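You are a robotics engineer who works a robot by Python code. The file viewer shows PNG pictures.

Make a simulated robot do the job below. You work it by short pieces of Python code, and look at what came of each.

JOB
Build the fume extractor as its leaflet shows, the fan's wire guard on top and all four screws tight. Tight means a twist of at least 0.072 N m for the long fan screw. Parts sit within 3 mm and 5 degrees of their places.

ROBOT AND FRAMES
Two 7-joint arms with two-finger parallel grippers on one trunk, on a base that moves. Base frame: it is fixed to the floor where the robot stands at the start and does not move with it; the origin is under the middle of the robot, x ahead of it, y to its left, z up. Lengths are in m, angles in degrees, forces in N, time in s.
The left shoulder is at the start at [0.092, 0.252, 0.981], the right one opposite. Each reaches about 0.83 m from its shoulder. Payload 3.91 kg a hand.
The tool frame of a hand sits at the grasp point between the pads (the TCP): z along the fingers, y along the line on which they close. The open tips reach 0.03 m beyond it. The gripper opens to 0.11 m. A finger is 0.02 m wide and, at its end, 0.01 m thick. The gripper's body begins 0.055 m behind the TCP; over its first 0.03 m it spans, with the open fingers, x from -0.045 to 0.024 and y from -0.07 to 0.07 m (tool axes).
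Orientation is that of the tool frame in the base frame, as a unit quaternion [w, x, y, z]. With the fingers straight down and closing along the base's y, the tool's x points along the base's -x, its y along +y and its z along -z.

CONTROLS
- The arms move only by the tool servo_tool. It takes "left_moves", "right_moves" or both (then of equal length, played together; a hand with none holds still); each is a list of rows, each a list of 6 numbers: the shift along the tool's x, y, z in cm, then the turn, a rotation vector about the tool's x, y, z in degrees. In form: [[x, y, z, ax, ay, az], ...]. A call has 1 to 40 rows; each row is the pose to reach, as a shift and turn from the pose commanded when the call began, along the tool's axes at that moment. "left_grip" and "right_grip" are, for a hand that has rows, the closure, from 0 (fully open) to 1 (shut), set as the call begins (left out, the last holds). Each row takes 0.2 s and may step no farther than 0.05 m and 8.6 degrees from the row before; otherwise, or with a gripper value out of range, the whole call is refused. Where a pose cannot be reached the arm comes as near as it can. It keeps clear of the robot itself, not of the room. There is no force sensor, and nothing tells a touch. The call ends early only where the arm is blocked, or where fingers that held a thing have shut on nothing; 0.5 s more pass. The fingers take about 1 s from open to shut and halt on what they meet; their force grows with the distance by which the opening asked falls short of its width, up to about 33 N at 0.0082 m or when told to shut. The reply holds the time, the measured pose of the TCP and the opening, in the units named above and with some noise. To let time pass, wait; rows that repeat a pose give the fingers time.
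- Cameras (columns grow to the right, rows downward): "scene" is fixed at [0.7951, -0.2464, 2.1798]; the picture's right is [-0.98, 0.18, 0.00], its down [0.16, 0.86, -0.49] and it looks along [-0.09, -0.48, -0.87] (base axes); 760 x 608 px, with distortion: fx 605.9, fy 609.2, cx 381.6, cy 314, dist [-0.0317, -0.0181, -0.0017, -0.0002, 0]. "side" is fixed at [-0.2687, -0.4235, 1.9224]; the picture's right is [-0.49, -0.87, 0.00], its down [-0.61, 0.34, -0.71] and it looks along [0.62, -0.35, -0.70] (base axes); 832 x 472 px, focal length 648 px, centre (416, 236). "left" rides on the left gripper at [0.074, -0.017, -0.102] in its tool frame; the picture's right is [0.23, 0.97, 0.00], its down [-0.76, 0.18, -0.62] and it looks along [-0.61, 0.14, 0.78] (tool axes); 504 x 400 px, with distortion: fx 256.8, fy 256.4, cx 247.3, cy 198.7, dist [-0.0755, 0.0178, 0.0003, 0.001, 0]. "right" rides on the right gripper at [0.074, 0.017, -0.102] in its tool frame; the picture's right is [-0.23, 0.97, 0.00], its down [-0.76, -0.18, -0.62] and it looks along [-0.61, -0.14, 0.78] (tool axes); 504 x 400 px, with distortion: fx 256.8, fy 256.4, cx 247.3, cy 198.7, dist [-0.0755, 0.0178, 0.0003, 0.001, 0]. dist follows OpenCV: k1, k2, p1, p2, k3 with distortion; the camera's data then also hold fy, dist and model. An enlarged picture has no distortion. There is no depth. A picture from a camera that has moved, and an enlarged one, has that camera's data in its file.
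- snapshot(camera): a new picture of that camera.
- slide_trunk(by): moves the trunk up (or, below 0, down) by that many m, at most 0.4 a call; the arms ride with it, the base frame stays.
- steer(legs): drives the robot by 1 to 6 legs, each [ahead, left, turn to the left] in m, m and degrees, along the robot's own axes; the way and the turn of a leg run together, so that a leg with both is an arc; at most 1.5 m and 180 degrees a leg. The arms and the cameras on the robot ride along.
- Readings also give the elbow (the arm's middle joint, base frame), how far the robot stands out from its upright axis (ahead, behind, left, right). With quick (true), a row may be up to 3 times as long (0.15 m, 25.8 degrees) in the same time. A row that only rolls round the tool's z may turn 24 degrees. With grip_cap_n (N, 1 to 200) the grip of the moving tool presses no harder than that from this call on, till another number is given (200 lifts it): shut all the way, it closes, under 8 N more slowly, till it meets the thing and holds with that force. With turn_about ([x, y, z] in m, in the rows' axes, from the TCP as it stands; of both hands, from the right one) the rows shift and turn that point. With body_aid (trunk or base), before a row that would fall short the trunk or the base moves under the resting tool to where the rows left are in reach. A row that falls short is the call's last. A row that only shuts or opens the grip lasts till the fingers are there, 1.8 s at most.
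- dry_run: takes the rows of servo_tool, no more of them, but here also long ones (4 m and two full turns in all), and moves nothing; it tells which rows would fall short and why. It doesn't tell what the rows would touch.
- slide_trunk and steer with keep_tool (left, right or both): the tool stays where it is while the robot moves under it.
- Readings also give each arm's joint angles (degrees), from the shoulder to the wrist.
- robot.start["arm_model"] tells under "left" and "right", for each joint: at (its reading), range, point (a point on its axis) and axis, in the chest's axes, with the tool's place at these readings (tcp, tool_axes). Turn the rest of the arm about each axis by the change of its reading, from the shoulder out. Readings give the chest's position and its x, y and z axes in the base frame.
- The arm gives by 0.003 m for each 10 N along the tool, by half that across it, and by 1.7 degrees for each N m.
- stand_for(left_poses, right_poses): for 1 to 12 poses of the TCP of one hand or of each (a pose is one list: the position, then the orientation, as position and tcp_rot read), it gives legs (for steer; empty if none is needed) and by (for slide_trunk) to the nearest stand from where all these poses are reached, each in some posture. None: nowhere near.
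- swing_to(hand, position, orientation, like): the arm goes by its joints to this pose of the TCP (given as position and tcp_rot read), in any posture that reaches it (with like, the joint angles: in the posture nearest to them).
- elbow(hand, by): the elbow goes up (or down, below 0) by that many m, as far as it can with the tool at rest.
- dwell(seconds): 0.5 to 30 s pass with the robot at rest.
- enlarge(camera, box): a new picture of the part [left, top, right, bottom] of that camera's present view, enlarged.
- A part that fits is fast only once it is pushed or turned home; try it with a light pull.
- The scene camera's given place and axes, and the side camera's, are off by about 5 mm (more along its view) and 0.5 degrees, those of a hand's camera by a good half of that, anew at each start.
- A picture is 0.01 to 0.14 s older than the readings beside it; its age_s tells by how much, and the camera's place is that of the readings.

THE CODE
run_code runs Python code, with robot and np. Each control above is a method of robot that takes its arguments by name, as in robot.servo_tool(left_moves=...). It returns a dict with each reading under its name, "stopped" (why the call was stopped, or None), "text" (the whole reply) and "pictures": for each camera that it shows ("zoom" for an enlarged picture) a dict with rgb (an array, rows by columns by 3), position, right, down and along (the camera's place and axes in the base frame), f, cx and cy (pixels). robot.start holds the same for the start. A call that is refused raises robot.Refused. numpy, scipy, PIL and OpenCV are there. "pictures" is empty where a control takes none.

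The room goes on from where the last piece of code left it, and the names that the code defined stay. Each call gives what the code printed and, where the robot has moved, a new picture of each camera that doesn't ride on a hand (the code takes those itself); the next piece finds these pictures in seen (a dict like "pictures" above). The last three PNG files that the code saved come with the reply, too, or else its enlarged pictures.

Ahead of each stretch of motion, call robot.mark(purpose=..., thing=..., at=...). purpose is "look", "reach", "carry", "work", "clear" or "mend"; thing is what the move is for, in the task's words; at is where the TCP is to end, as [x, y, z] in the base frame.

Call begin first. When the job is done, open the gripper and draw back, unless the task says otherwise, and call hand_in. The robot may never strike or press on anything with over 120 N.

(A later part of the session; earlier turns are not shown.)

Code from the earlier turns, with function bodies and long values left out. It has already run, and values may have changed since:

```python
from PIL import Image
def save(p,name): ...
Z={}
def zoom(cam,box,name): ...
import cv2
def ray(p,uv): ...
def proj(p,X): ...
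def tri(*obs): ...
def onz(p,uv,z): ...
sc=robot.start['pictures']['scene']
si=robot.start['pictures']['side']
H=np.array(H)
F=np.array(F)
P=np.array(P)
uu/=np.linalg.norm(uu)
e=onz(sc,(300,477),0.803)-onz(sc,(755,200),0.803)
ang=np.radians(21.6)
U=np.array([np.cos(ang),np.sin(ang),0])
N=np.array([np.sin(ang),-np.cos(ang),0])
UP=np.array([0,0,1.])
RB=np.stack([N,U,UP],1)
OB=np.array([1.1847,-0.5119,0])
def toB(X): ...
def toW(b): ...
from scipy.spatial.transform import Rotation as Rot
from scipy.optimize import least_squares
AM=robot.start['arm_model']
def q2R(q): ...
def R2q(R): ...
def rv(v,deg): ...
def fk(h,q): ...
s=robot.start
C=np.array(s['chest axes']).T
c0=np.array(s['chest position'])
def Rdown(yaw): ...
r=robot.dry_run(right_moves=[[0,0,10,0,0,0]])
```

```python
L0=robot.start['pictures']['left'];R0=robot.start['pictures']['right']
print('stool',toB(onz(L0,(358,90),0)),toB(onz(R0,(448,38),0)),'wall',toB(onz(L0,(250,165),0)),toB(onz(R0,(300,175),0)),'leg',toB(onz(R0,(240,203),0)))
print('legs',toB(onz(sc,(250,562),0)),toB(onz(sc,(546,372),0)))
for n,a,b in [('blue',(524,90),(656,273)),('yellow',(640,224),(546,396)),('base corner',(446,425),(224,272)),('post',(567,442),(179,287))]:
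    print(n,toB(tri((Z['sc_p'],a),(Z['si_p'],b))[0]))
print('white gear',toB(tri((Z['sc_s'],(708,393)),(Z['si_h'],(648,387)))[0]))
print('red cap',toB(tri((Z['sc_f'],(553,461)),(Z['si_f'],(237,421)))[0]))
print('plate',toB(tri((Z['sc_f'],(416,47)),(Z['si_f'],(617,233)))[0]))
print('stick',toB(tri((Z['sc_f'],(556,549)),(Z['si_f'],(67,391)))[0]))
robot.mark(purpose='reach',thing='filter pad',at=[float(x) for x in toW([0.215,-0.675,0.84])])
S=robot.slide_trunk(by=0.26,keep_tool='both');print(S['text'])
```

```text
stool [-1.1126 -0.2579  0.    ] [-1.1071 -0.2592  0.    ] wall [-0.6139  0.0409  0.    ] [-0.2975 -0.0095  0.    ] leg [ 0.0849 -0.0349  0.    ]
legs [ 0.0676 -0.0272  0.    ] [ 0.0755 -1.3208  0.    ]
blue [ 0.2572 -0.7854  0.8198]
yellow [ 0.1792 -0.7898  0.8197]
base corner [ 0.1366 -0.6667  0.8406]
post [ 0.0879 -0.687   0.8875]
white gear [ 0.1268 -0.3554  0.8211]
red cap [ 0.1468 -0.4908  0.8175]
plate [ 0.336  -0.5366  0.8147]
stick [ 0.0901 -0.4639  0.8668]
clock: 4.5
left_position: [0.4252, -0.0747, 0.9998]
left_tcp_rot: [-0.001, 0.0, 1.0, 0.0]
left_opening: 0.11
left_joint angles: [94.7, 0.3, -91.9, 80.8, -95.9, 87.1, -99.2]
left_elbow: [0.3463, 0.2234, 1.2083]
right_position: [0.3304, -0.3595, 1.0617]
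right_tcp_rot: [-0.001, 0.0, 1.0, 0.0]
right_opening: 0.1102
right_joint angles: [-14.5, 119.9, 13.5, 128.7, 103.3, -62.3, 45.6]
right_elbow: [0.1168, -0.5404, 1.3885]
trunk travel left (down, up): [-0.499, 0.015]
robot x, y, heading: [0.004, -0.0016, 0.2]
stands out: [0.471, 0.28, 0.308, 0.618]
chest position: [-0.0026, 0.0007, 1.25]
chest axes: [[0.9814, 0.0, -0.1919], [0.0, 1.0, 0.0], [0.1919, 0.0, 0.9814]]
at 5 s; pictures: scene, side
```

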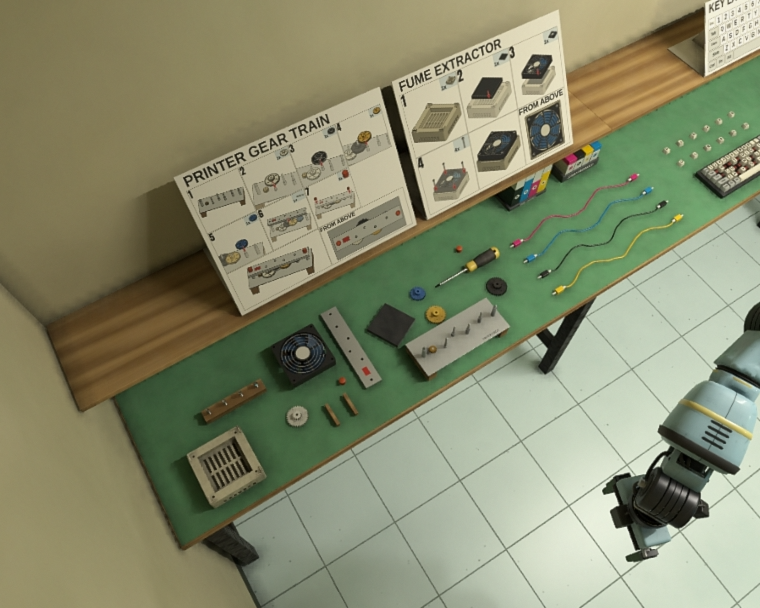

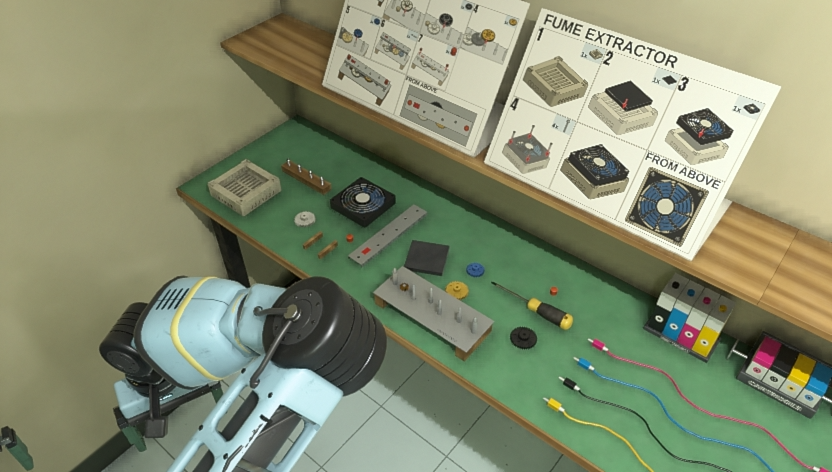

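```python
Cc=np.array(S['chest axes']).T;cc=np.array(S['chest position'])
def chestB(a,l,psi):
    Rz=rv([0,0,1],psi);return np.array([a,l,0])+Rz@cc,Rz@Cc
def chest_now(S):return toB(S['chest position']),RB.T@np.array(S['chest axes']).T
LO=np.array(AM['left']['range'])[:,0];HI=np.array(AM['left']['range'])[:,1]
L1=np.hypot(.03,.3328);L2=np.hypot(.03,.3072)
def Ry(d):return rv([0,1,0],d)
def Rx(d):return rv([1,0,0],d)
def Rz(d):return rv([0,0,1],d)
D0=np.diag([-1.,1,-1])
def ik(h,ch,p,R,sw,flip=False):
    # sw: swivel, 0 elbow down, + outward
    s=1 if h=='left' else -1;c,C=ch
    sh=np.array([.02,.252*s,0]);w=C.T@(np.array(p)-0.19*R[:,2]-c)-sh;d=np.linalg.norm(w)
    if d>0.6405:return None
    q4=np.degrees(np.pi-np.arccos((L1**2+L2**2-d*d)/(2*L1*L2))+np.arctan2(.03,.3328)+np.arctan2(.03,.3072))
    e0=np.array([.03,0,-.3328]);w0=e0+Ry(-q4)@np.array([-.03,0,-.3072])
    n0=w0/np.linalg.norm(w0);m0=e0-n0*(e0@n0);m0/=np.linalg.norm(m0)
    n=w/d;dn=C.T@np.array([0,0,-1.]);m=dn-n*(dn@n);m/=np.linalg.norm(m);m=rv(n,s*sw)@m
    A=np.stack([n,m,np.cross(n,m)],1)@np.stack([n0,m0,np.cross(n0,m0)],1).T
    a,b,g=Rot.from_matrix(A).as_euler('YXZ',degrees=True)
    W=(A@Ry(-q4)).T@C.T@R@D0
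    x,y,z=Rot.from_matrix(W).as_euler('ZYZ',degrees=True)
    if flip:x,y,z=(x+360)%360-180,-y,(z+360)%360-180
    return np.array([-a,s*b,s*g,q4,s*x,-y,s*z])
def spheres(h,ch,q):
    c,C=ch;p,R,pts,ax=fk(h,q);p=c+C@p;R=C@R;pts=c+pts@C.T;ax=ax@C.T
    sh,el,fa,wr=pts[1],pts[3],pts[4],pts[5];f=(fa-wr)/np.linalg.norm(fa-wr)
    return {'sh':(sh,.065),'el':(el,.07),'f1':(wr+f*.11,.078),'f2':(wr+f*.18,.07),'w1':(wr+ax[5]*.02,.046),'w2':(wr-ax[5]*.02,.046),
      'cam':(p+R@[.083,-.019 if h=='left' else .019,-.114],.028),'box':(p+R@[-.05,0,-.085],.027),'b1':(p+R@[0,.045,-.08],.035),'b2':(p+R@[0,-.045,-.08],.035)}
def boxd(p,lo,hi):return np.linalg.norm(np.maximum(0,np.maximum(np.array(lo)-p,p-np.array(hi))))
def clear(h,ch,q):
    sp=spheres(h,ch,q)
    w=min((-p[1]-r,k) for k,(p,r) in sp.items())
    s=min((min(boxd(p,[.233,-3,1.103],[.5,.1,1.128]),boxd(p,[.245,-1.3,1.12],[.5,-.33,1.4]))-r,k) for k,(p,r) in sp.items())
    return (round(float(w[0]),3),w[1]),(round(float(s[0]),3),s[1])
def tipp(tip,R,off=(0,0,.03)):return np.array(tip)-R@np.array(off)
R_rf=Rx(40)@Rz(90)@D0     # right hand for the fan: leans right, camera on the right
R_lf=Rx(-11)@Ry(-35)@D0   # left hand for the fan
print(R_rf,R_lf,sep='\n')
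R_sp=Ry(-28)@D0
poses=[('padpick','right',tipp([.215,-.675,.808],D0),Rz(27)@D0),('padplace','right',tipp([.101,-.162,.86],D0),Rz(90)@D0),
('fanpickR','right',tipp([.25,-.501,.832],R_rf,(-.01,0,.03)),R_rf),('fanplaceR','right',tipp([.101,-.222,.875],R_rf,(-.01,0,.03)),R_rf),
('fanpickL','left',tipp([.25,-.381,.832],R_lf,(.01,.05,.03)),R_lf),('fanplaceL','left',tipp([.101,-.102,.875],R_lf,(.01,.05,.03)),R_lf),
('scrL','left',tipp([.237,-.183,.87],R_sp),R_sp),('scrL4','left',tipp([.237,-.308,.835],R_sp),R_sp),('drvFL','left',tipp([.153,-.11,.88],D0),D0),('drvNL','left',tipp([.049,-.11,.88],D0),D0),
('drvFL_R','right',tipp([.153,-.11,.88],D0),Rz(50)@D0),('drvFR_R','right',tipp([.153,-.215,.88],D0),Rz(50)@D0)]
for st in [(-.36,-.42,10),(-.36,-.42,20),(-.35,-.44,30)]:
    ch=chestB(*st);print(st)
    for n,h,p,R in poses:
        for sw in ([0,25] if h=='left' else [35]):
            q=ik(h,ch,p,R,sw)
            if q is None:print(n,'out');break
            pp,RR,_,_=fk(h,q);assert np.linalg.norm(ch[0]+ch[1]@pp-p)<.002
            print(' ',n,sw,np.round(q),'ok' if ((q>LO)&(q<HI)).all() else 'LIM',clear(h,ch,q))
```

```text
[[-0.     -1.      0.    ]
 [-0.766   0.      0.6428]
 [-0.6428  0.     -0.766 ]]
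[[-0.8192  0.      0.5736]
 [-0.1094  0.9816 -0.1563]
 [-0.563  -0.1908 -0.8041]]
(-0.36, -0.42, 10)
  padpick 35 [ 46.  25. -21.  70.  32. -98.  -8.] ok ((0.6, 'sh'), (0.03, 'w1'))
padplace out
  fanpickR 35 [ 54.  20. -26.  50.  71. -78. -79.] ok ((0.517, 'box'), (0.05, 'w2'))
  fanplaceR 35 [ 51.   4. -50.  77.  54. -67. -34.] ok ((0.238, 'box'), (0.091, 'w1'))
  fanpickL 0 [ 51. -23. -25.  48.  -6. -58.  29.] LIM ((0.103, 'sh'), (0.075, 'w2'))
  fanpickL 25 [ 57. -15. -46.  48.  10. -57.  41.] ok ((0.103, 'sh'), (0.071, 'w2'))
  fanplaceL 0 [ 23.  -0.  -2. 111.  14. -88.  -1.] ok ((0.05, 'w2'), (0.148, 'box'))
  fanplaceL 25 [ 27.  19. -18. 111.  25. -81.  19.] ok ((-0.02, 'el'), (0.148, 'box'))
  scrL 0 [ 47.  -7.  -9.  72.  -1. -81.   2.] ok ((0.102, 'f1'), (0.06, 'w2'))
  scrL 25 [ 51.   6. -30.  72.  16. -79.  17.] ok ((0.035, 'el'), (0.055, 'w2'))
  scrL4 0 [ 47. -15. -20.  61.  -7. -73.  15.] ok ((0.103, 'sh'), (0.072, 'w2'))
  scrL4 25 [ 53.  -5. -41.  61.  10. -73.  29.] ok ((0.103, 'sh'), (0.068, 'w2'))
  drvFL 0 [  53.   -3.   -3.   69.    0. -111.   -6.] ok ((0.03, 'b1'), (0.032, 'w1'))
  drvFL 25 [  56.   11.  -24.   69.   25. -108.    9.] ok ((0.006, 'el'), (0.031, 'w2'))
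  drvNL 0 [  36.   -1.   -2.   99.   -0. -123.   -8.] LIM ((0.03, 'b1'), (0.135, 'w1'))
  drvNL 25 [  39.   17.  -20.   99.   27. -119.   15.] LIM ((-0.018, 'el'), (0.133, 'w2'))
drvFL_R out
drvFR_R out
(-0.36, -0.42, 20)
  padpick 35 [  32.   32.   -5.   82.   32. -102.   -6.] ok ((0.585, 'sh'), (0.03, 'w1'))
  padplace 35 [ 70. -20. -51.  35.  34. -90. -26.] ok ((0.085, 'box'), (0.07, 'w1'))
  fanpickR 35 [ 40.  29. -12.  67.  69. -80. -73.] ok ((0.517, 'box'), (0.051, 'w2'))
  fanplaceR 35 [ 45.  13. -43.  89.  51. -69. -28.] ok ((0.238, 'box'), (0.089, 'w1'))
fanpickL out
  fanplaceL 0 [ 30.  -4. -11. 101.  14. -86.  -2.] ok ((0.05, 'w2'), (0.148, 'box'))
  fanplaceL 25 [ 36.  14. -28. 101.  27. -79.  17.] ok ((-0.009, 'el'), (0.148, 'box'))
  scrL 0 [ 54. -14. -15.  56.  -0. -73.   1.] ok ((0.103, 'b1'), (0.06, 'w2'))
  scrL 25 [ 59.  -4. -36.  56.  18. -72.  13.] ok ((0.057, 'el'), (0.056, 'w2'))
  scrL4 0 [ 55. -24. -23.  42.  -7. -64.  15.] LIM ((0.112, 'sh'), (0.073, 'w2'))
  scrL4 25 [ 60. -17. -45.  42.  12. -64.  25.] ok ((0.112, 'sh'), (0.069, 'w2'))
  drvFL 0 [  62.  -11.   -8.   50.    0. -102.   -7.] ok ((0.03, 'b1'), (0.032, 'w1'))
  drvFL 25 [  66.   -1.  -31.   50.   25. -100.    4.] ok ((0.024, 'f1'), (0.033, 'w2'))
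  drvNL 0 [  42.   -6.  -10.   87.   -0. -119.   -8.] LIM ((0.03, 'b1'), (0.135, 'w1'))
  drvNL 25 [  48.    9.  -29.   87.   26. -115.   11.] ok ((-0.005, 'el'), (0.134, 'w2'))
drvFL_R out
  drvFR_R 35 [ 70. -11. -47.  44.  34. -95.  10.] ok ((0.15, 'box'), (0.017, 'w1'))
(-0.35, -0.44, 30)
  padpick 35 [  16.   33.   11.   95.   32. -105.   -4.] ok ((0.584, 'sh'), (0.03, 'w1'))
  padplace 35 [ 65.  -8. -49.  52.  34. -97. -17.] ok ((0.085, 'box'), (0.069, 'w1'))
  fanpickR 35 [ 24.  32.   3.  82.  67. -82. -67.] ok ((0.517, 'box'), (0.051, 'w2'))
  fanplaceR 35 [ 38.  20. -37.  98.  46. -69. -21.] ok ((0.238, 'box'), (0.088, 'w1'))
fanpickL out
  fanplaceL 0 [ 35.  -7. -16.  92.  16. -84.  -6.] ok ((0.05, 'w2'), (0.148, 'box'))
  fanplaceL 25 [ 42.   8. -34.  92.  30. -76.  11.] ok ((0.019, 'el'), (0.148, 'box'))
  scrL 0 [ 62. -22. -17.  39.   1. -65.  -3.] ok ((0.103, 'b1'), (0.059, 'w1'))
  scrL 25 [ 66. -15. -39.  39.  21. -64.   6.] ok ((0.094, 'f1'), (0.058, 'w2'))
scrL4 out
  drvFL 0 [ 76. -19.  -8.  21.   0. -88.  -9.] ok ((0.03, 'b1'), (0.031, 'w1'))
  drvFL 25 [ 78. -15. -33.  21.  24. -87.  -5.] ok ((0.03, 'b1'), (0.032, 'w1'))
  drvNL 0 [  47.  -11.  -15.   76.   -0. -114.  -11.] ok ((0.03, 'b1'), (0.134, 'w1'))
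  drvNL 25 [  54.    2.  -35.   76.   26. -111.    5.] ok ((0.022, 'f1'), (0.136, 'w2'))
drvFL_R out
  drvFR_R 35 [  64.    0.  -44.   60.   35. -101.   18.] ok ((0.15, 'box'), (0.016, 'w1'))
at 5 s; pictures: none, as the robot has not moved
```

```python
poses2=poses[:8]+[('drvFL_R','right',tipp([.153,-.11,.88],D0),Rz(50)@D0),('drvFR_R','right',tipp([.153,-.215,.88],D0),Rz(50)@D0),('drvNR_R','right',tipp([.049,-.215,.90],D0),Rz(50)@D0),('scr1R','right',tipp([.237,-.183,.835],R_sp),R_sp)]
for st in [(-.28,-.39,15),(-.28,-.39,23)]:
    ch=chestB(*st);print(st)
    for n,h,p,R in poses2:
        for sw in ([5] if h=='left' else [25]):
            q=ik(h,ch,p,R,sw)
            if q is None:print(n,'out');break
            print(' ',n,sw,np.round(q),'ok' if ((q>LO)&(q<HI)).all() else 'LIM',clear(h,ch,q))
```

```text
(-0.28, -0.39, 15)
  padpick 25 [  22.   23.    4.   97.   23. -109.  -13.] ok ((0.563, 'sh'), (0.03, 'w1'))
  padplace 25 [  55.  -18.  -52.   62.   25. -103.  -19.] ok ((0.085, 'box'), (0.07, 'w1'))
  fanpickR 25 [ 28.  22.  -2.  84.  61. -90. -71.] ok ((0.517, 'box'), (0.051, 'w2'))
  fanplaceR 25 [ 33.  10. -42. 103.  42. -76. -26.] ok ((0.238, 'box'), (0.089, 'w1'))
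  fanpickL 5 [ 40. -22. -41.  66.  -6. -66.  36.] ok ((0.077, 'sh'), (0.072, 'w2'))
  fanplaceL 5 [ 14.   4. -13. 123.  14. -89.   7.] ok ((0.036, 'f1'), (0.148, 'box'))
  scrL 5 [ 37.  -6. -22.  89.   1. -87.   8.] ok ((0.069, 'el'), (0.058, 'w2'))
  scrL4 5 [ 37. -14. -35.  77.  -6. -81.  22.] ok ((0.077, 'sh'), (0.07, 'w2'))
drvFL_R out
  drvFR_R 25 [  56.  -11.  -46.   69.   25. -108.   15.] ok ((0.15, 'box'), (0.016, 'w1'))
  drvNR_R 25 [  49.  -11.  -54.   89.   27. -118.   29.] LIM ((0.15, 'box'), (0.118, 'w1'))
  scr1R 25 [ 54. -16. -50.  55.  -2. -83.  65.] ok ((0.103, 'b1'), (0.06, 'w1'))
(-0.28, -0.39, 23)
  padpick 25 [  13.   23.   17.  104.   23. -111.  -14.] ok ((0.55, 'sh'), (0.03, 'w1'))
  padplace 25 [  52.  -10.  -48.   73.   25. -107.  -15.] ok ((0.085, 'box'), (0.069, 'w1'))
  fanpickR 25 [ 19.  23.  10.  92.  60. -92. -71.] ok ((0.517, 'box'), (0.051, 'w2'))
  fanplaceR 25 [ 28.  15. -36. 110.  40. -77. -23.] ok ((0.238, 'box'), (0.088, 'w1'))
  fanpickL 5 [ 43. -29. -45.  55.  -4. -61.  34.] LIM ((0.086, 'sh'), (0.073, 'w2'))
  fanplaceL 5 [ 20.   2. -20. 116.  15. -88.   6.] ok ((0.038, 'f1'), (0.148, 'box'))
  scrL 5 [ 41. -11. -27.  80.   2. -84.   7.] ok ((0.078, 'el'), (0.058, 'w2'))
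  scrL4 5 [ 41. -20. -39.  68.  -5. -76.  21.] ok ((0.086, 'sh'), (0.071, 'w2'))
  drvFL_R 25 [ 66. -20. -43.  45.  24. -97.  17.] ok ((0.045, 'box'), (0.016, 'w1'))
  drvFR_R 25 [  52.   -3.  -42.   79.   26. -112.   19.] ok ((0.15, 'box'), (0.016, 'w1'))
  drvNR_R 25 [  46.   -4.  -50.   97.   28. -120.   34.] LIM ((0.15, 'box'), (0.118, 'w1'))
  scr1R 25 [ 50.  -8. -47.  66.  -3. -89.  67.] ok ((0.103, 'b1'), (0.06, 'w1'))
at 5 s; pictures: none, as the robot has not moved
```

```python
ST=(-.28,-.40,18);ch=chestB(*ST)
Rr=Rz(27)@Ry(-25)@D0;Rl=Ry(-40)@D0
qr=ik('right',ch,tipp([.17,-.69,.96],Rr),Rr,30);ql=ik('left',ch,tipp([-.03,-.18,.89],Rl),Rl,0)
print(qr,clear('right',ch,qr));print(ql,clear('left',ch,ql))
def fl(x):return [float(v) for v in x]
def mark(purpose,thing,b):robot.mark(purpose=purpose,thing=thing,at=fl(toW(b)))
for h,q in(('right',qr),('left',ql)):
    p,R,_,_=fk(h,q)
    try:
        S=robot.swing_to(hand=h,position=fl(cc+Cc@p),orientation=R2q(Cc@R),like=fl(q));print(S['text'])
    except robot.Refused as e:print('refused',e)
```

```text
[   4.4065   28.9736   28.0757  134.6138   44.376  -109.3958   -3.9602] ((0.569, 'sh'), (0.041, 'box'))
[-10.7043  10.4928 -24.5153 144.2334  -5.5522 -80.5374   7.4764] ((0.068, 'el'), (0.286, 'box'))
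clock: 8.0
left_position: [0.4258, -0.0747, 1.0008]
left_tcp_rot: [0.0, 0.0, 1.0, 0.0]
left_opening: 0.11
left_joint angles: [94.5, 0.3, -92.0, 80.7, -95.9, 87.0, -99.3]
left_elbow: [0.3471, 0.2224, 1.2095]
right_position: [0.3262, -0.417, 0.9872]
right_tcp_rot: [0.215, -0.076, 0.974, 0.016]
right_opening: 0.1102
right_joint angles: [-3.8, 42.5, 24.6, 134.5, 51.8, -97.5, 7.3]
right_elbow: [-0.0169, -0.4876, 1.0091]
trunk travel left (down, up): [-0.499, 0.015]
robot x, y, heading: [0.004, -0.0016, 0.2]
stands out: [0.471, 0.28, 0.308, 0.562]
chest position: [-0.0035, 0.0002, 1.2503]
chest axes: [[0.9823, 0.0, -0.1871], [0.0, 1.0, 0.0], [0.1871, 0.0, 0.9823]]
refused it found no way there; nothing moved
at 8 s; pictures: scene, side
```

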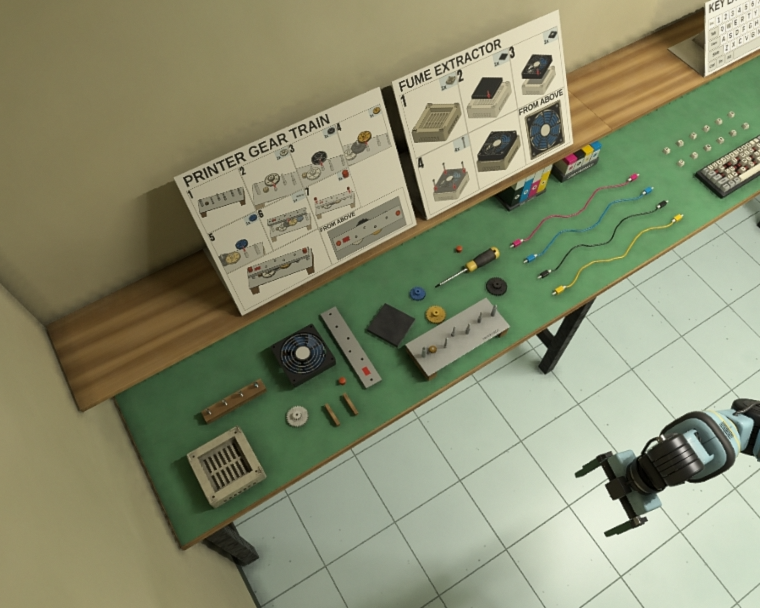

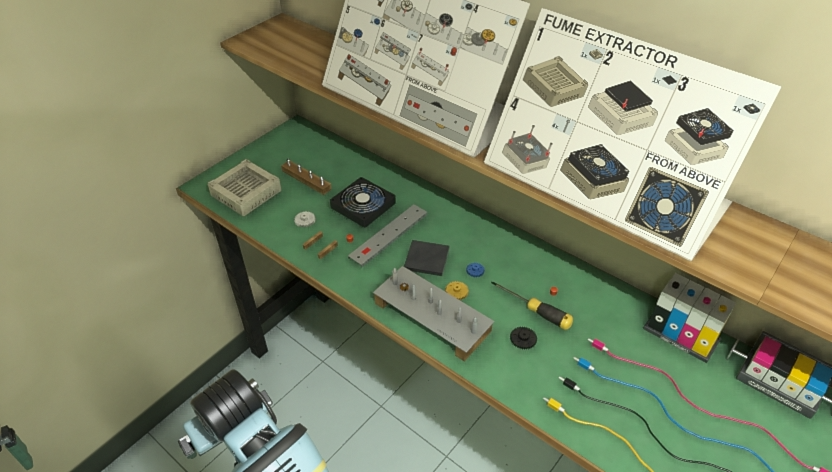

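```python
Rl=Ry(-25)@D0
ql=ik('left',ch,tipp([-.02,-.19,.85],Rl),Rl,-3);print(ql,clear('left',ch,ql))
p,R,_,_=fk('left',ql)
robot.mark(purpose='reach',thing='fan',at=fl(cc+Cc@p))
try:
    S=robot.swing_to(hand='left',position=fl(cc+Cc@p),orientation=R2q(Cc@R),like=fl(ql));print(S['text'])
except robot.Refused as e:print('refused',e)
for h in('left','right'):print(clear(h,ch,S[h+'_joint angles']))
```

```text
[ -1.8354   3.4737 -24.7661 134.4578  -5.0134 -96.3687   4.7333] ((0.089, 'sh'), (0.259, 'box'))
clock: 13.7
left_position: [0.2996, 0.123, 0.877]
left_tcp_rot: [0.214, 0.153, 0.964, -0.033]
left_opening: 0.11
left_joint angles: [-2.1, 3.6, -24.7, 134.3, -5.0, -96.3, 4.7]
left_elbow: [-0.0312, 0.2597, 0.9155]
right_position: [0.3261, -0.417, 0.9873]
right_tcp_rot: [0.215, -0.077, 0.974, 0.016]
right_opening: 0.1102
right_joint angles: [-3.8, 42.5, 24.5, 134.5, 51.8, -97.4, 7.3]
right_elbow: [-0.0169, -0.4876, 1.0091]
trunk travel left (down, up): [-0.499, 0.015]
robot x, y, heading: [0.004, -0.0016, 0.2]
stands out: [0.357, 0.28, 0.329, 0.562]
chest position: [-0.0038, 0.0002, 1.2505]
chest axes: [[0.9825, 0.0, -0.186], [0.0, 1.0, 0.0], [0.186, 0.0, 0.9825]]
((0.089, 'sh'), (0.262, 'box'))
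((0.569, 'sh'), (0.042, 'box'))
at 14 s; pictures: scene, side
```

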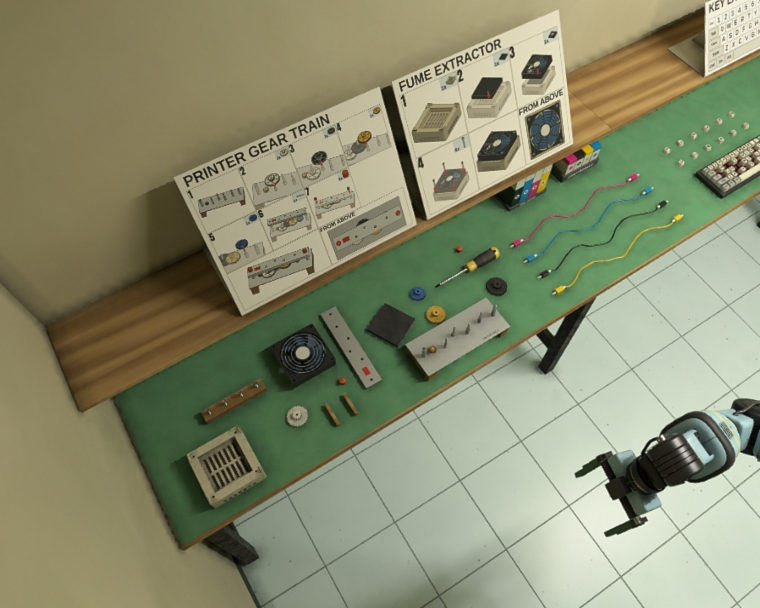

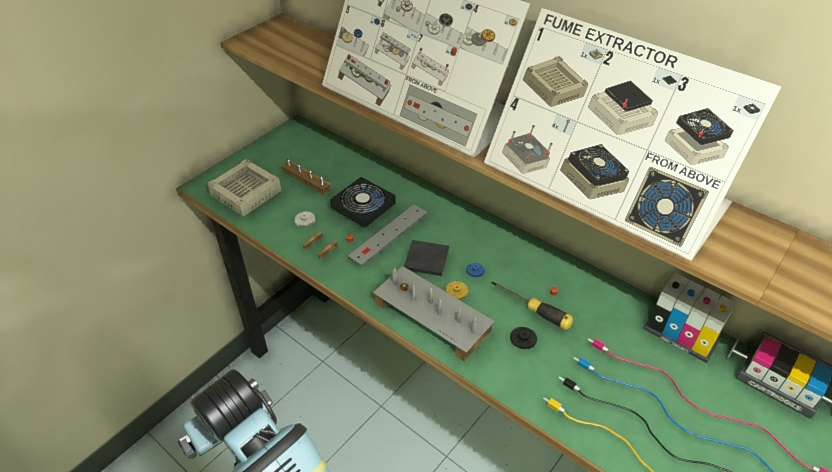

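```python
def leg_to(S,st):
    x,y,hd=S['robot x, y, heading'];tw=toW([st[0],st[1],0]);th=(st[2]-68.4)-hd
    d=Rz(-hd)@(tw-np.array([x,y,0]));t=np.radians(th)
    V=np.eye(2) if abs(t)<1e-6 else np.array([[np.sin(t),-(1-np.cos(t))],[1-np.cos(t),np.sin(t)]])/t
    v=np.linalg.solve(V,d[:2]);return np.array([v[0],v[1],th])
lg=leg_to(S,ST);print(lg)
mark('reach','filter pad',[.215,-.675,.84])
S=robot.steer(legs=[fl(lg*0.78)]);print(S['text'])
print(toB(S['robot x, y, heading'][:2]+[0]),S['robot x, y, heading'][2]+68.4,leg_to(S,ST))
def snap(cam,name):
    r=robot.snapshot(camera=cam);p=r['pictures'][cam];save(p,name+'.png');Z[name]=p;return p
snap('left','L1');snap('right','R1')
```

```text
[  0.8344  -0.0623 -50.6   ]
clock: 17.5
left_position: [0.8926, -0.3627, 0.8778]
left_tcp_rot: [0.19, 0.476, 0.852, -0.104]
left_opening: 0.11
left_joint angles: [-2.0, 3.6, -24.7, 134.2, -4.9, -96.2, 4.7]
left_elbow: [0.7274, -0.0434, 0.9183]
right_position: [0.563, -0.7916, 0.9871]
right_tcp_rot: [0.207, 0.265, 0.94, -0.06]
right_opening: 0.1102
right_joint angles: [-3.8, 42.6, 24.5, 134.5, 51.9, -97.4, 7.3]
right_elbow: [0.2559, -0.624, 1.0128]
trunk travel left (down, up): [-0.5, 0.015]
robot x, y, heading: [0.5837, -0.2636, -40.5]
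stands out: [0.356, 0.28, 0.33, 0.562]
chest position: [0.5803, -0.2606, 1.2505]
chest axes: [[0.7493, -0.6358, -0.1852], [0.6469, 0.7625, -0.0001], [0.1413, -0.1198, 0.9827]]
[-0.4521 -0.4674  0.    ] 27.900000000000006 [ 0.185  -0.0051 -9.9   ]
at 17 s; pictures: scene, side, L1.png, R1.png
```

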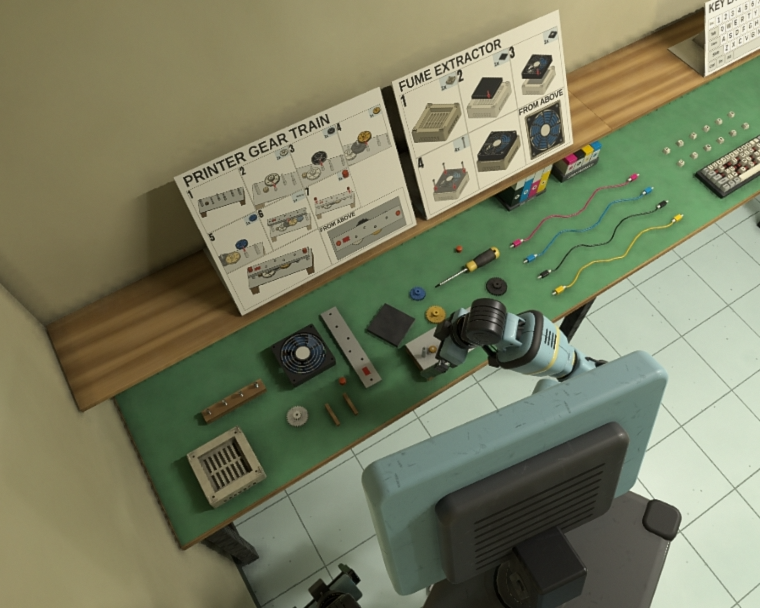

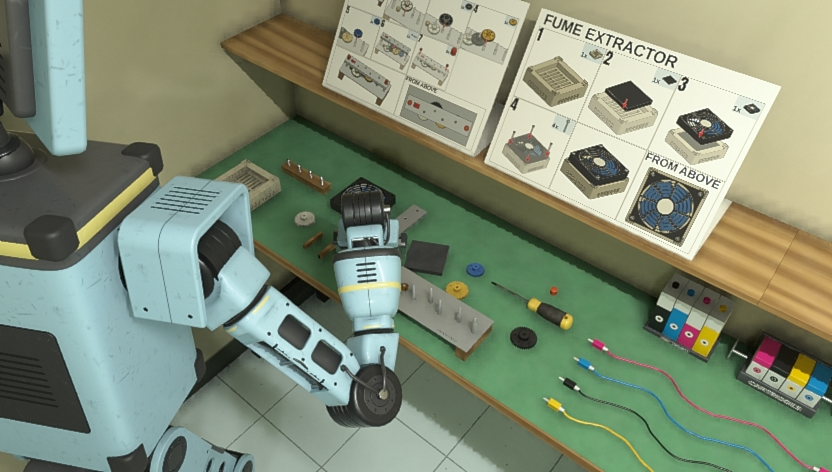

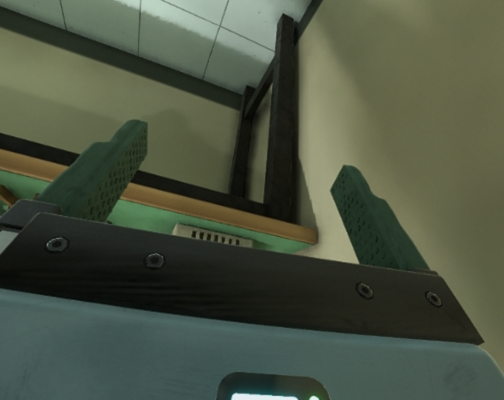

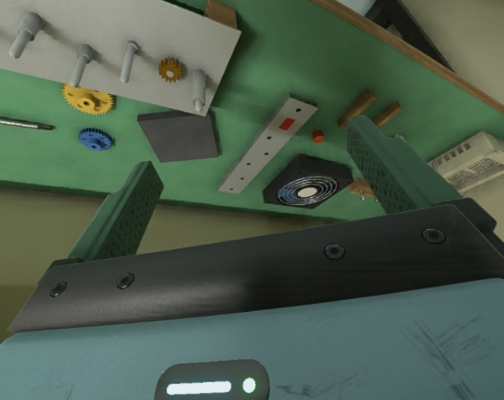

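```python
scn=seen['scene']
for z in(1.55,1.6,1.65,1.7,1.75):
    print(z,[Rz(-27.9)@(toB(onz(scn,uv,z))-[-.4521,-.4674,0]) for uv in[(360,468),(655,346)]])
print([Rz(-27.9)@(toB(tri((scn,(663,518)),(seen['side'],(142,150)))[0])-[-.4521,-.4674,0])])
print(toB(scn['position']),toB(si['position']))
# check hand camera against fixed cameras
print(proj(Z['R1'],np.vstack([P,F.mean(0)])))
zoom('right',[120,90,360,230],'w1')
print(proj(Z['w1'],np.vstack([P,F,F.mean(0)])))
```

```text
1.55 [array([0.2529, 0.0159, 1.55  ]), array([ 0.0271, -0.2761,  1.55  ])]
1.6 [array([0.2447, 0.0266, 1.6   ]), array([ 0.0369, -0.2422,  1.6   ])]
1.65 [array([0.2365, 0.0373, 1.65  ]), array([ 0.0466, -0.2084,  1.65  ])]
1.7 [array([0.2283, 0.0479, 1.7   ]), array([ 0.0563, -0.1745,  1.7   ])]
1.75 [array([0.2201, 0.0586, 1.75  ]), array([ 0.066 , -0.1407,  1.75  ])]
[array([-0.0338, -0.1819,  1.4401])]
[-0.3903 -0.2645  2.1798] [-0.6172 -1.3188  1.9224]
[[220.3134 160.365 ]
 [161.9167 166.1536]
 [139.1699 125.1853]
 [211.5449 118.6003]
 [308.8444 195.2496]]
w1 {'f': 523.5, 'cx': 268.2, 'cy': 279.7}
[[213.0133 201.2037]
 [ 92.2762 212.5424]
 [ 43.0911 126.4709]
 [194.5701 114.6173]
 [404.8248 303.1153]
 [313.9981 291.6145]
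 [380.5392 232.7492]
 [481.0464 251.811 ]
 [394.1158 272.6189]]
at 17 s; pictures: w1.png
```

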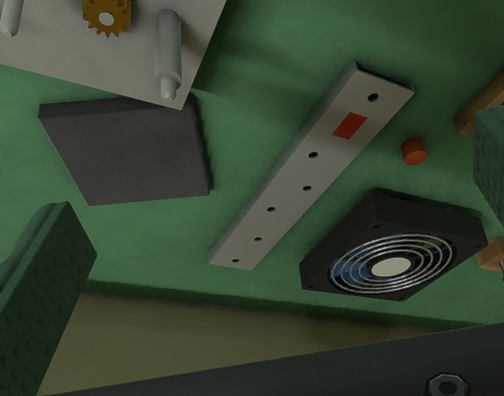

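```python
ST=(-.265,-.435,20);ch=chestB(*ST);ok=True
for n,h,p,R in poses2[:6]:
    q=ik(h,ch,p,R,15 if h=='left' else 35);print(n,None if q is None else (np.round(q),clear(h,ch,q)));ok&=q is not None and bool(((q>LO)&(q<HI)).all())
for h in('left','right'):print(clear(h,ch,S[h+'_joint angles']))
ok&=clear('right',ch,S['right_joint angles'])[1][0]>0.012
print(ok)
if ok:
    S=robot.steer(legs=[fl(leg_to(S,ST))]);print(S['text'])
    print(toB(S['robot x, y, heading'][:2]+[0]),S['robot x, y, heading'][2]+68.4)
    snap('left','L2');snap('right','R2')
```

```text
padpick (array([  15.,   30.,   -0.,  105.,   31., -107.,    1.]), ((0.6, 'b1'), (0.029, 'w1')))
padplace (array([ 61., -18., -58.,  57.,  34., -98., -11.]), ((0.085, 'box'), (0.069, 'w1')))
fanpickR (array([ 23.,  29.,  -7.,  93.,  65., -81., -61.]), ((0.517, 'box'), (0.052, 'w2')))
fanplaceR (array([ 40.,  14., -52., 103.,  41., -69., -13.]), ((0.238, 'box'), (0.086, 'w1')))
fanpickL (array([ 42., -16., -49.,  71.,   3., -68.,  37.]), ((0.127, 'sh'), (0.072, 'w2')))
fanplaceL (array([ 18.,  12., -15., 120.,  23., -87.,   8.]), ((0.034, 'f1'), (0.148, 'box')))
((0.127, 'sh'), (0.254, 'box'))
((0.6, 'sh'), (0.019, 'box'))
True
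clock: 19.6
left_position: [0.9729, -0.566, 0.8766]
left_tcp_rot: [0.181, 0.534, 0.817, -0.117]
left_opening: 0.11
left_joint angles: [-2.0, 3.6, -24.7, 134.2, -5.0, -96.2, 4.7]
left_elbow: [0.8545, -0.2231, 0.9168]
right_position: [0.5871, -0.9425, 0.9874]
right_tcp_rot: [0.203, 0.329, 0.919, -0.074]
right_opening: 0.1102
right_joint angles: [-3.8, 42.6, 24.5, 134.5, 51.9, -97.4, 7.3]
right_elbow: [0.3071, -0.7297, 1.0107]
trunk travel left (down, up): [-0.5, 0.015]
robot x, y, heading: [0.6787, -0.4255, -48.2]
stands out: [0.357, 0.28, 0.33, 0.562]
chest position: [0.6793, -0.4202, 1.2506]
chest axes: [[0.6538, -0.7335, -0.1858], [0.7465, 0.6654, -0.0001], [0.1237, -0.1386, 0.9826]]
[-0.2666 -0.4387  0.    ] 20.200000000000003
at 20 s; pictures: scene, side, L2.png, R2.png
```

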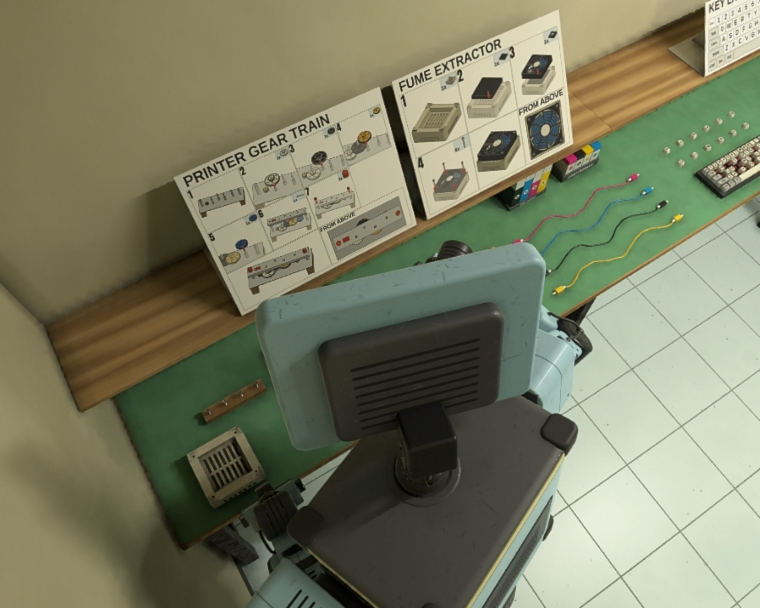

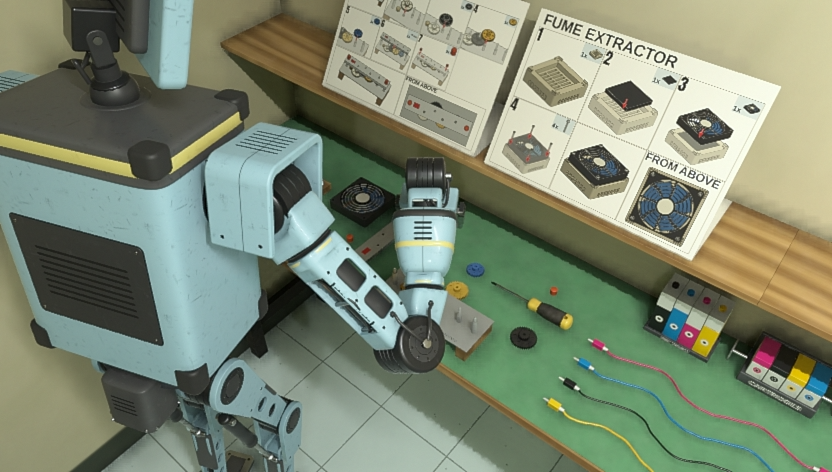

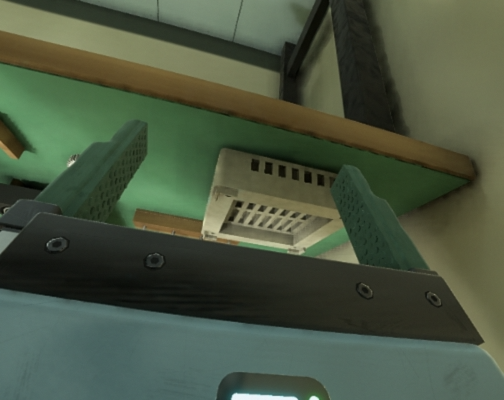

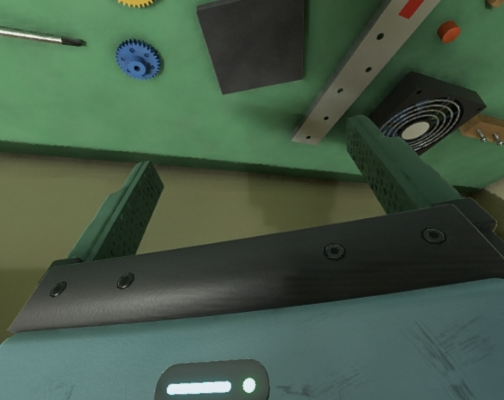

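```python
def camR(p):return np.stack([p['right'],p['down'],p['along']],1)
NOM={}
for h in('left','right'):
    Rs=[];ts=[];ps=[];rr=[]
    for i in range(8):
        r=robot.snapshot(camera=h);p=r['pictures'][h]
        if i==0:print(r['text'])
        ps.append(p['position']);rr.append(camR(p))
    print(np.std(ps,0)*1000,np.degrees(Rot.from_matrix([a@rr[0].T for a in rr]).as_rotvec().std(0)))
    for s_,p in((robot.start,robot.start['pictures'][h]),(S,p)):
        R=q2R(s_[h+'_tcp_rot']);print(R.T@(p['position']-np.array(s_[h+'_position'])));print((R.T@camR(p)).T)
from PIL import ImageDraw
def sheet(names,out,cols=2,scale=1):
    ims=[Image.fromarray(np.asarray(Z[n]['rgb']).astype(np.uint8)) for n in names];w=max(i.width for i in ims);hh=max(i.height for i in ims)
    o=Image.new('RGB',(w*cols,hh*((len(ims)+cols-1)//cols)))
    for k,i in enumerate(ims):o.paste(i,((k%cols)*w,(k//cols)*hh))
    if scale!=1:o=o.resize((int(o.width*scale),int(o.height*scale)),Image.LANCZOS)
    o.save(out)
zoom('right',[110,140,194,206],'tr1');zoom('right',[315,100,399,166],'tr2');zoom('left',[95,105,179,171],'tl1');zoom('left',[300,148,384,214],'tl2')
sheet(['tr1','tr2','tl1','tl2'],'a.png')
```

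```text
taken
[0. 0. 0.] [0. 0. 0.]
[ 0.0734 -0.0166 -0.1036]
[[ 0.2283  0.9736  0.0003]
 [-0.7608  0.1785 -0.624 ]
 [-0.6076  0.1423  0.7814]]
[ 0.0745 -0.0163 -0.1034]
[[ 0.2272  0.9738 -0.0004]
 [-0.7607  0.1771 -0.6245]
 [-0.6082  0.1422  0.781 ]]
taken
[0. 0. 0.] [0. 0. 0.]
[ 0.0748  0.0165 -0.1014]
[[-0.2272  0.9739 -0.0009]
 [-0.7609 -0.1781 -0.624 ]
 [-0.6078 -0.1411  0.7814]]
[ 0.0715  0.016  -0.1015]
[[-0.2273  0.9739  0.0003]
 [-0.7627 -0.1778 -0.6219]
 [-0.6055 -0.1416  0.7831]]
tr1 {'f': 1479.4, 'cx': 812.4, 'cy': 350.1}
tr2 {'f': 1457.1, 'cx': -386.3, 'cy': 581.6}
tl1 {'f': 1448.4, 'cx': 891.8, 'cy': 551.2}
tl2 {'f': 1490.0, 'cx': -306.6, 'cy': 303.1}
at 20 s; pictures: tl1.png, tl2.png, a.png
```

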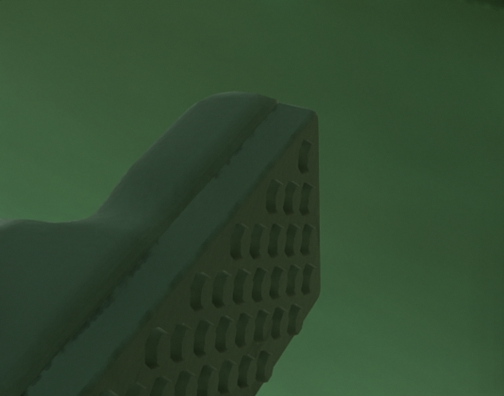

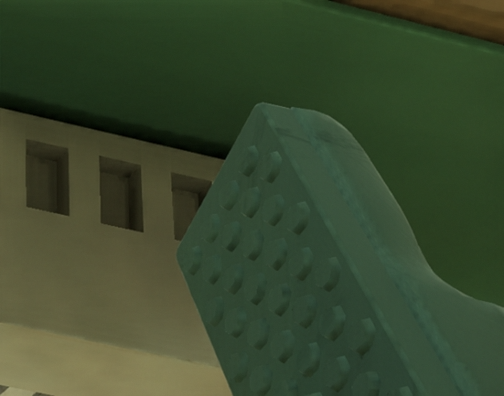

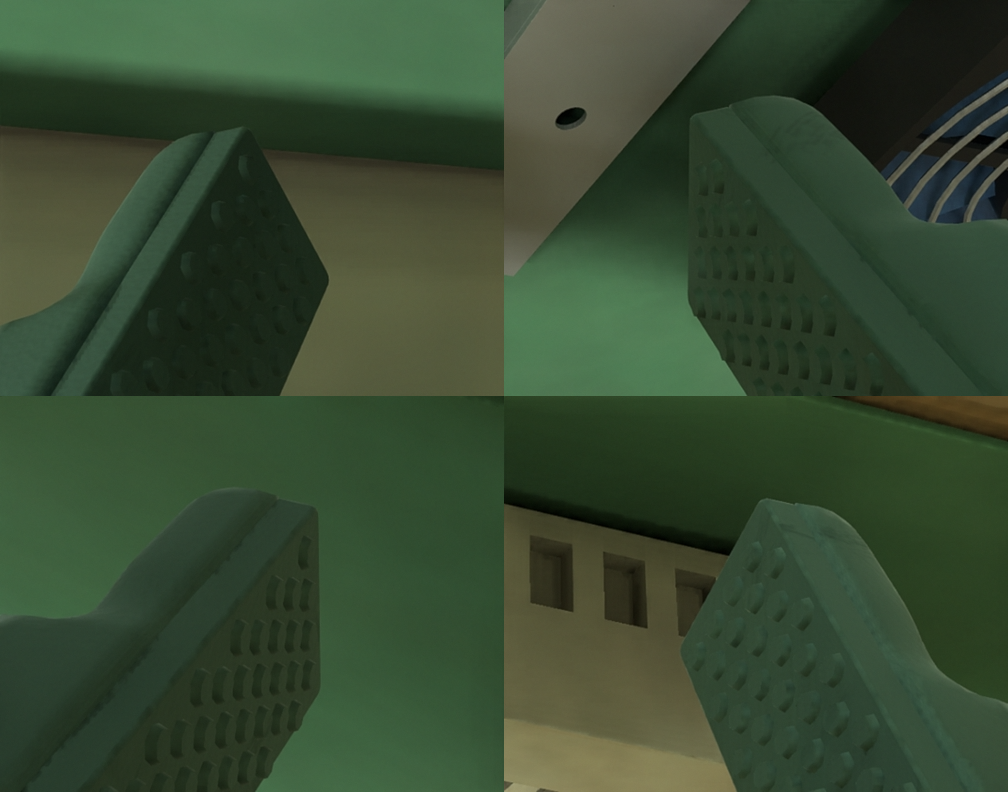

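```python
def ortho(M):
    u,_,v=np.linalg.svd(M);return u@v
NOM={'left':(np.array([.074,-.0173,-.102]),ortho(np.array([[.2275,.9738,0],[-.7609,.1778,-.624],[-.6077,.142,.7814]]).T)),
     'right':(np.array([.074,.0173,-.102]),ortho(np.array([[-.2275,.9738,0],[-.7609,-.1778,-.624],[-.6077,-.142,.7814]]).T))}
def nrm(p,uv):
    if p.get('dist') is not None:
        K=np.array([[p['f'],0,p['cx']],[0,p.get('fy',p['f']),p['cy']],[0,0,1.]])
        return cv2.undistortPoints(np.array([[uv]],float),K,np.array(p['dist'],float)).ravel()
    return np.array([(uv[0]-p['cx'])/p['f'],(uv[1]-p['cy'])/p['f']])
TIP={'right':[((1,-1),nrm(Z['tr1'],(246,126))),((-1,-1),nrm(Z['tr1'],(330,280))),((1,1),nrm(Z['tr2'],(186,115))),((-1,1),nrm(Z['tr2'],(184,304)))],
     'left':[((1,-1),nrm(Z['tl1'],(317,110))),((-1,-1),nrm(Z['tl1'],(321,296))),((1,1),nrm(Z['tl2'],(258,101))),((-1,1),nrm(Z['tl2'],(175,255)))]}
def mount(h,x):return NOM[h][0]+x[:3]/1000,NOM[h][1]@Rot.from_rotvec(np.radians(x[3:6])).as_matrix()
def pj(t,R,X):
    c=(np.asarray(X)-t)@R;return c[...,:2]/c[...,2:]
def res(x):
    o=[]
    for k,h in enumerate(('left','right')):
        t,R=mount(h,x[6*k:6*k+6])
        for (sx,sy),n in TIP[h]:o+=list((pj(t,R,[sx*x[12]/1000,sy*x[13]/1000,x[14]/1000])-n)*1470/1.5)
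        o+=list(x[6*k:6*k+3]/3)+list(x[6*k+3:6*k+6]/.3)
    return o+[(x[12]-10)/2,(x[13]-55)/.3,(x[14]-30)/2]
f=least_squares(res,np.r_[np.zeros(12),10,55,30]);print(f.x,f.fun)
CAL={'left':mount('left',f.x[:6]),'right':mount('right',f.x[6:12])}
def toolpose(h,p):
    R=ortho(camR(p))@NOM[h][1].T;return toB(np.array(p['position'])-R@NOM[h][0]),RB.T@R
for h,n in(('left','L2'),('right','R2')):print(toolpose(h,Z[n])[0],toB(S[h+'_position']))
zoom('right',[180,0,320,110],'r2a');zoom('right',[100,20,184,86],'r2b');zoom('right',[290,20,480,170],'r2c');zoom('left',[195,140,345,258],'l2a')
sheet(['r2a','r2b','r2c','l2a'],'a.png')
```

```text
[-3.0747  1.3182  2.902  -0.0087 -0.0459 -0.1884 -4.7158 -0.9533  1.656  -0.0991 -0.0148  0.0439  9.6933 55.2118 27.9742] [ 0.5868  0.176  -0.6053  0.114   0.28   -0.0617 -0.3301 -0.2588 -1.0249  0.4394  0.9673 -0.0291 -0.1532 -0.6279  0.1987 -0.0757 -0.127   0.0841  0.0153
  0.018  -0.0932  0.0223 -1.5719 -0.3178  0.552  -0.3302 -0.0494  0.1464 -0.1533  0.706  -1.0129]
[-0.0288 -0.2158  0.8778] [-0.0277 -0.2168  0.8766]
[ 0.1829 -0.7141  0.9877] [ 0.1804 -0.7141  0.9874]
r2a {'f': 852.1, 'cx': 243.3, 'cy': 692.8}
r2b {'f': 1363.8, 'cx': 838.4, 'cy': 1006.7}
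r2c {'f': 619.0, 'cx': -101.4, 'cy': 465.0}
l2a {'f': 847.7, 'cx': 175.6, 'cy': 196.6}
at 20 s; pictures: r2c.png, l2a.png, a.png
```

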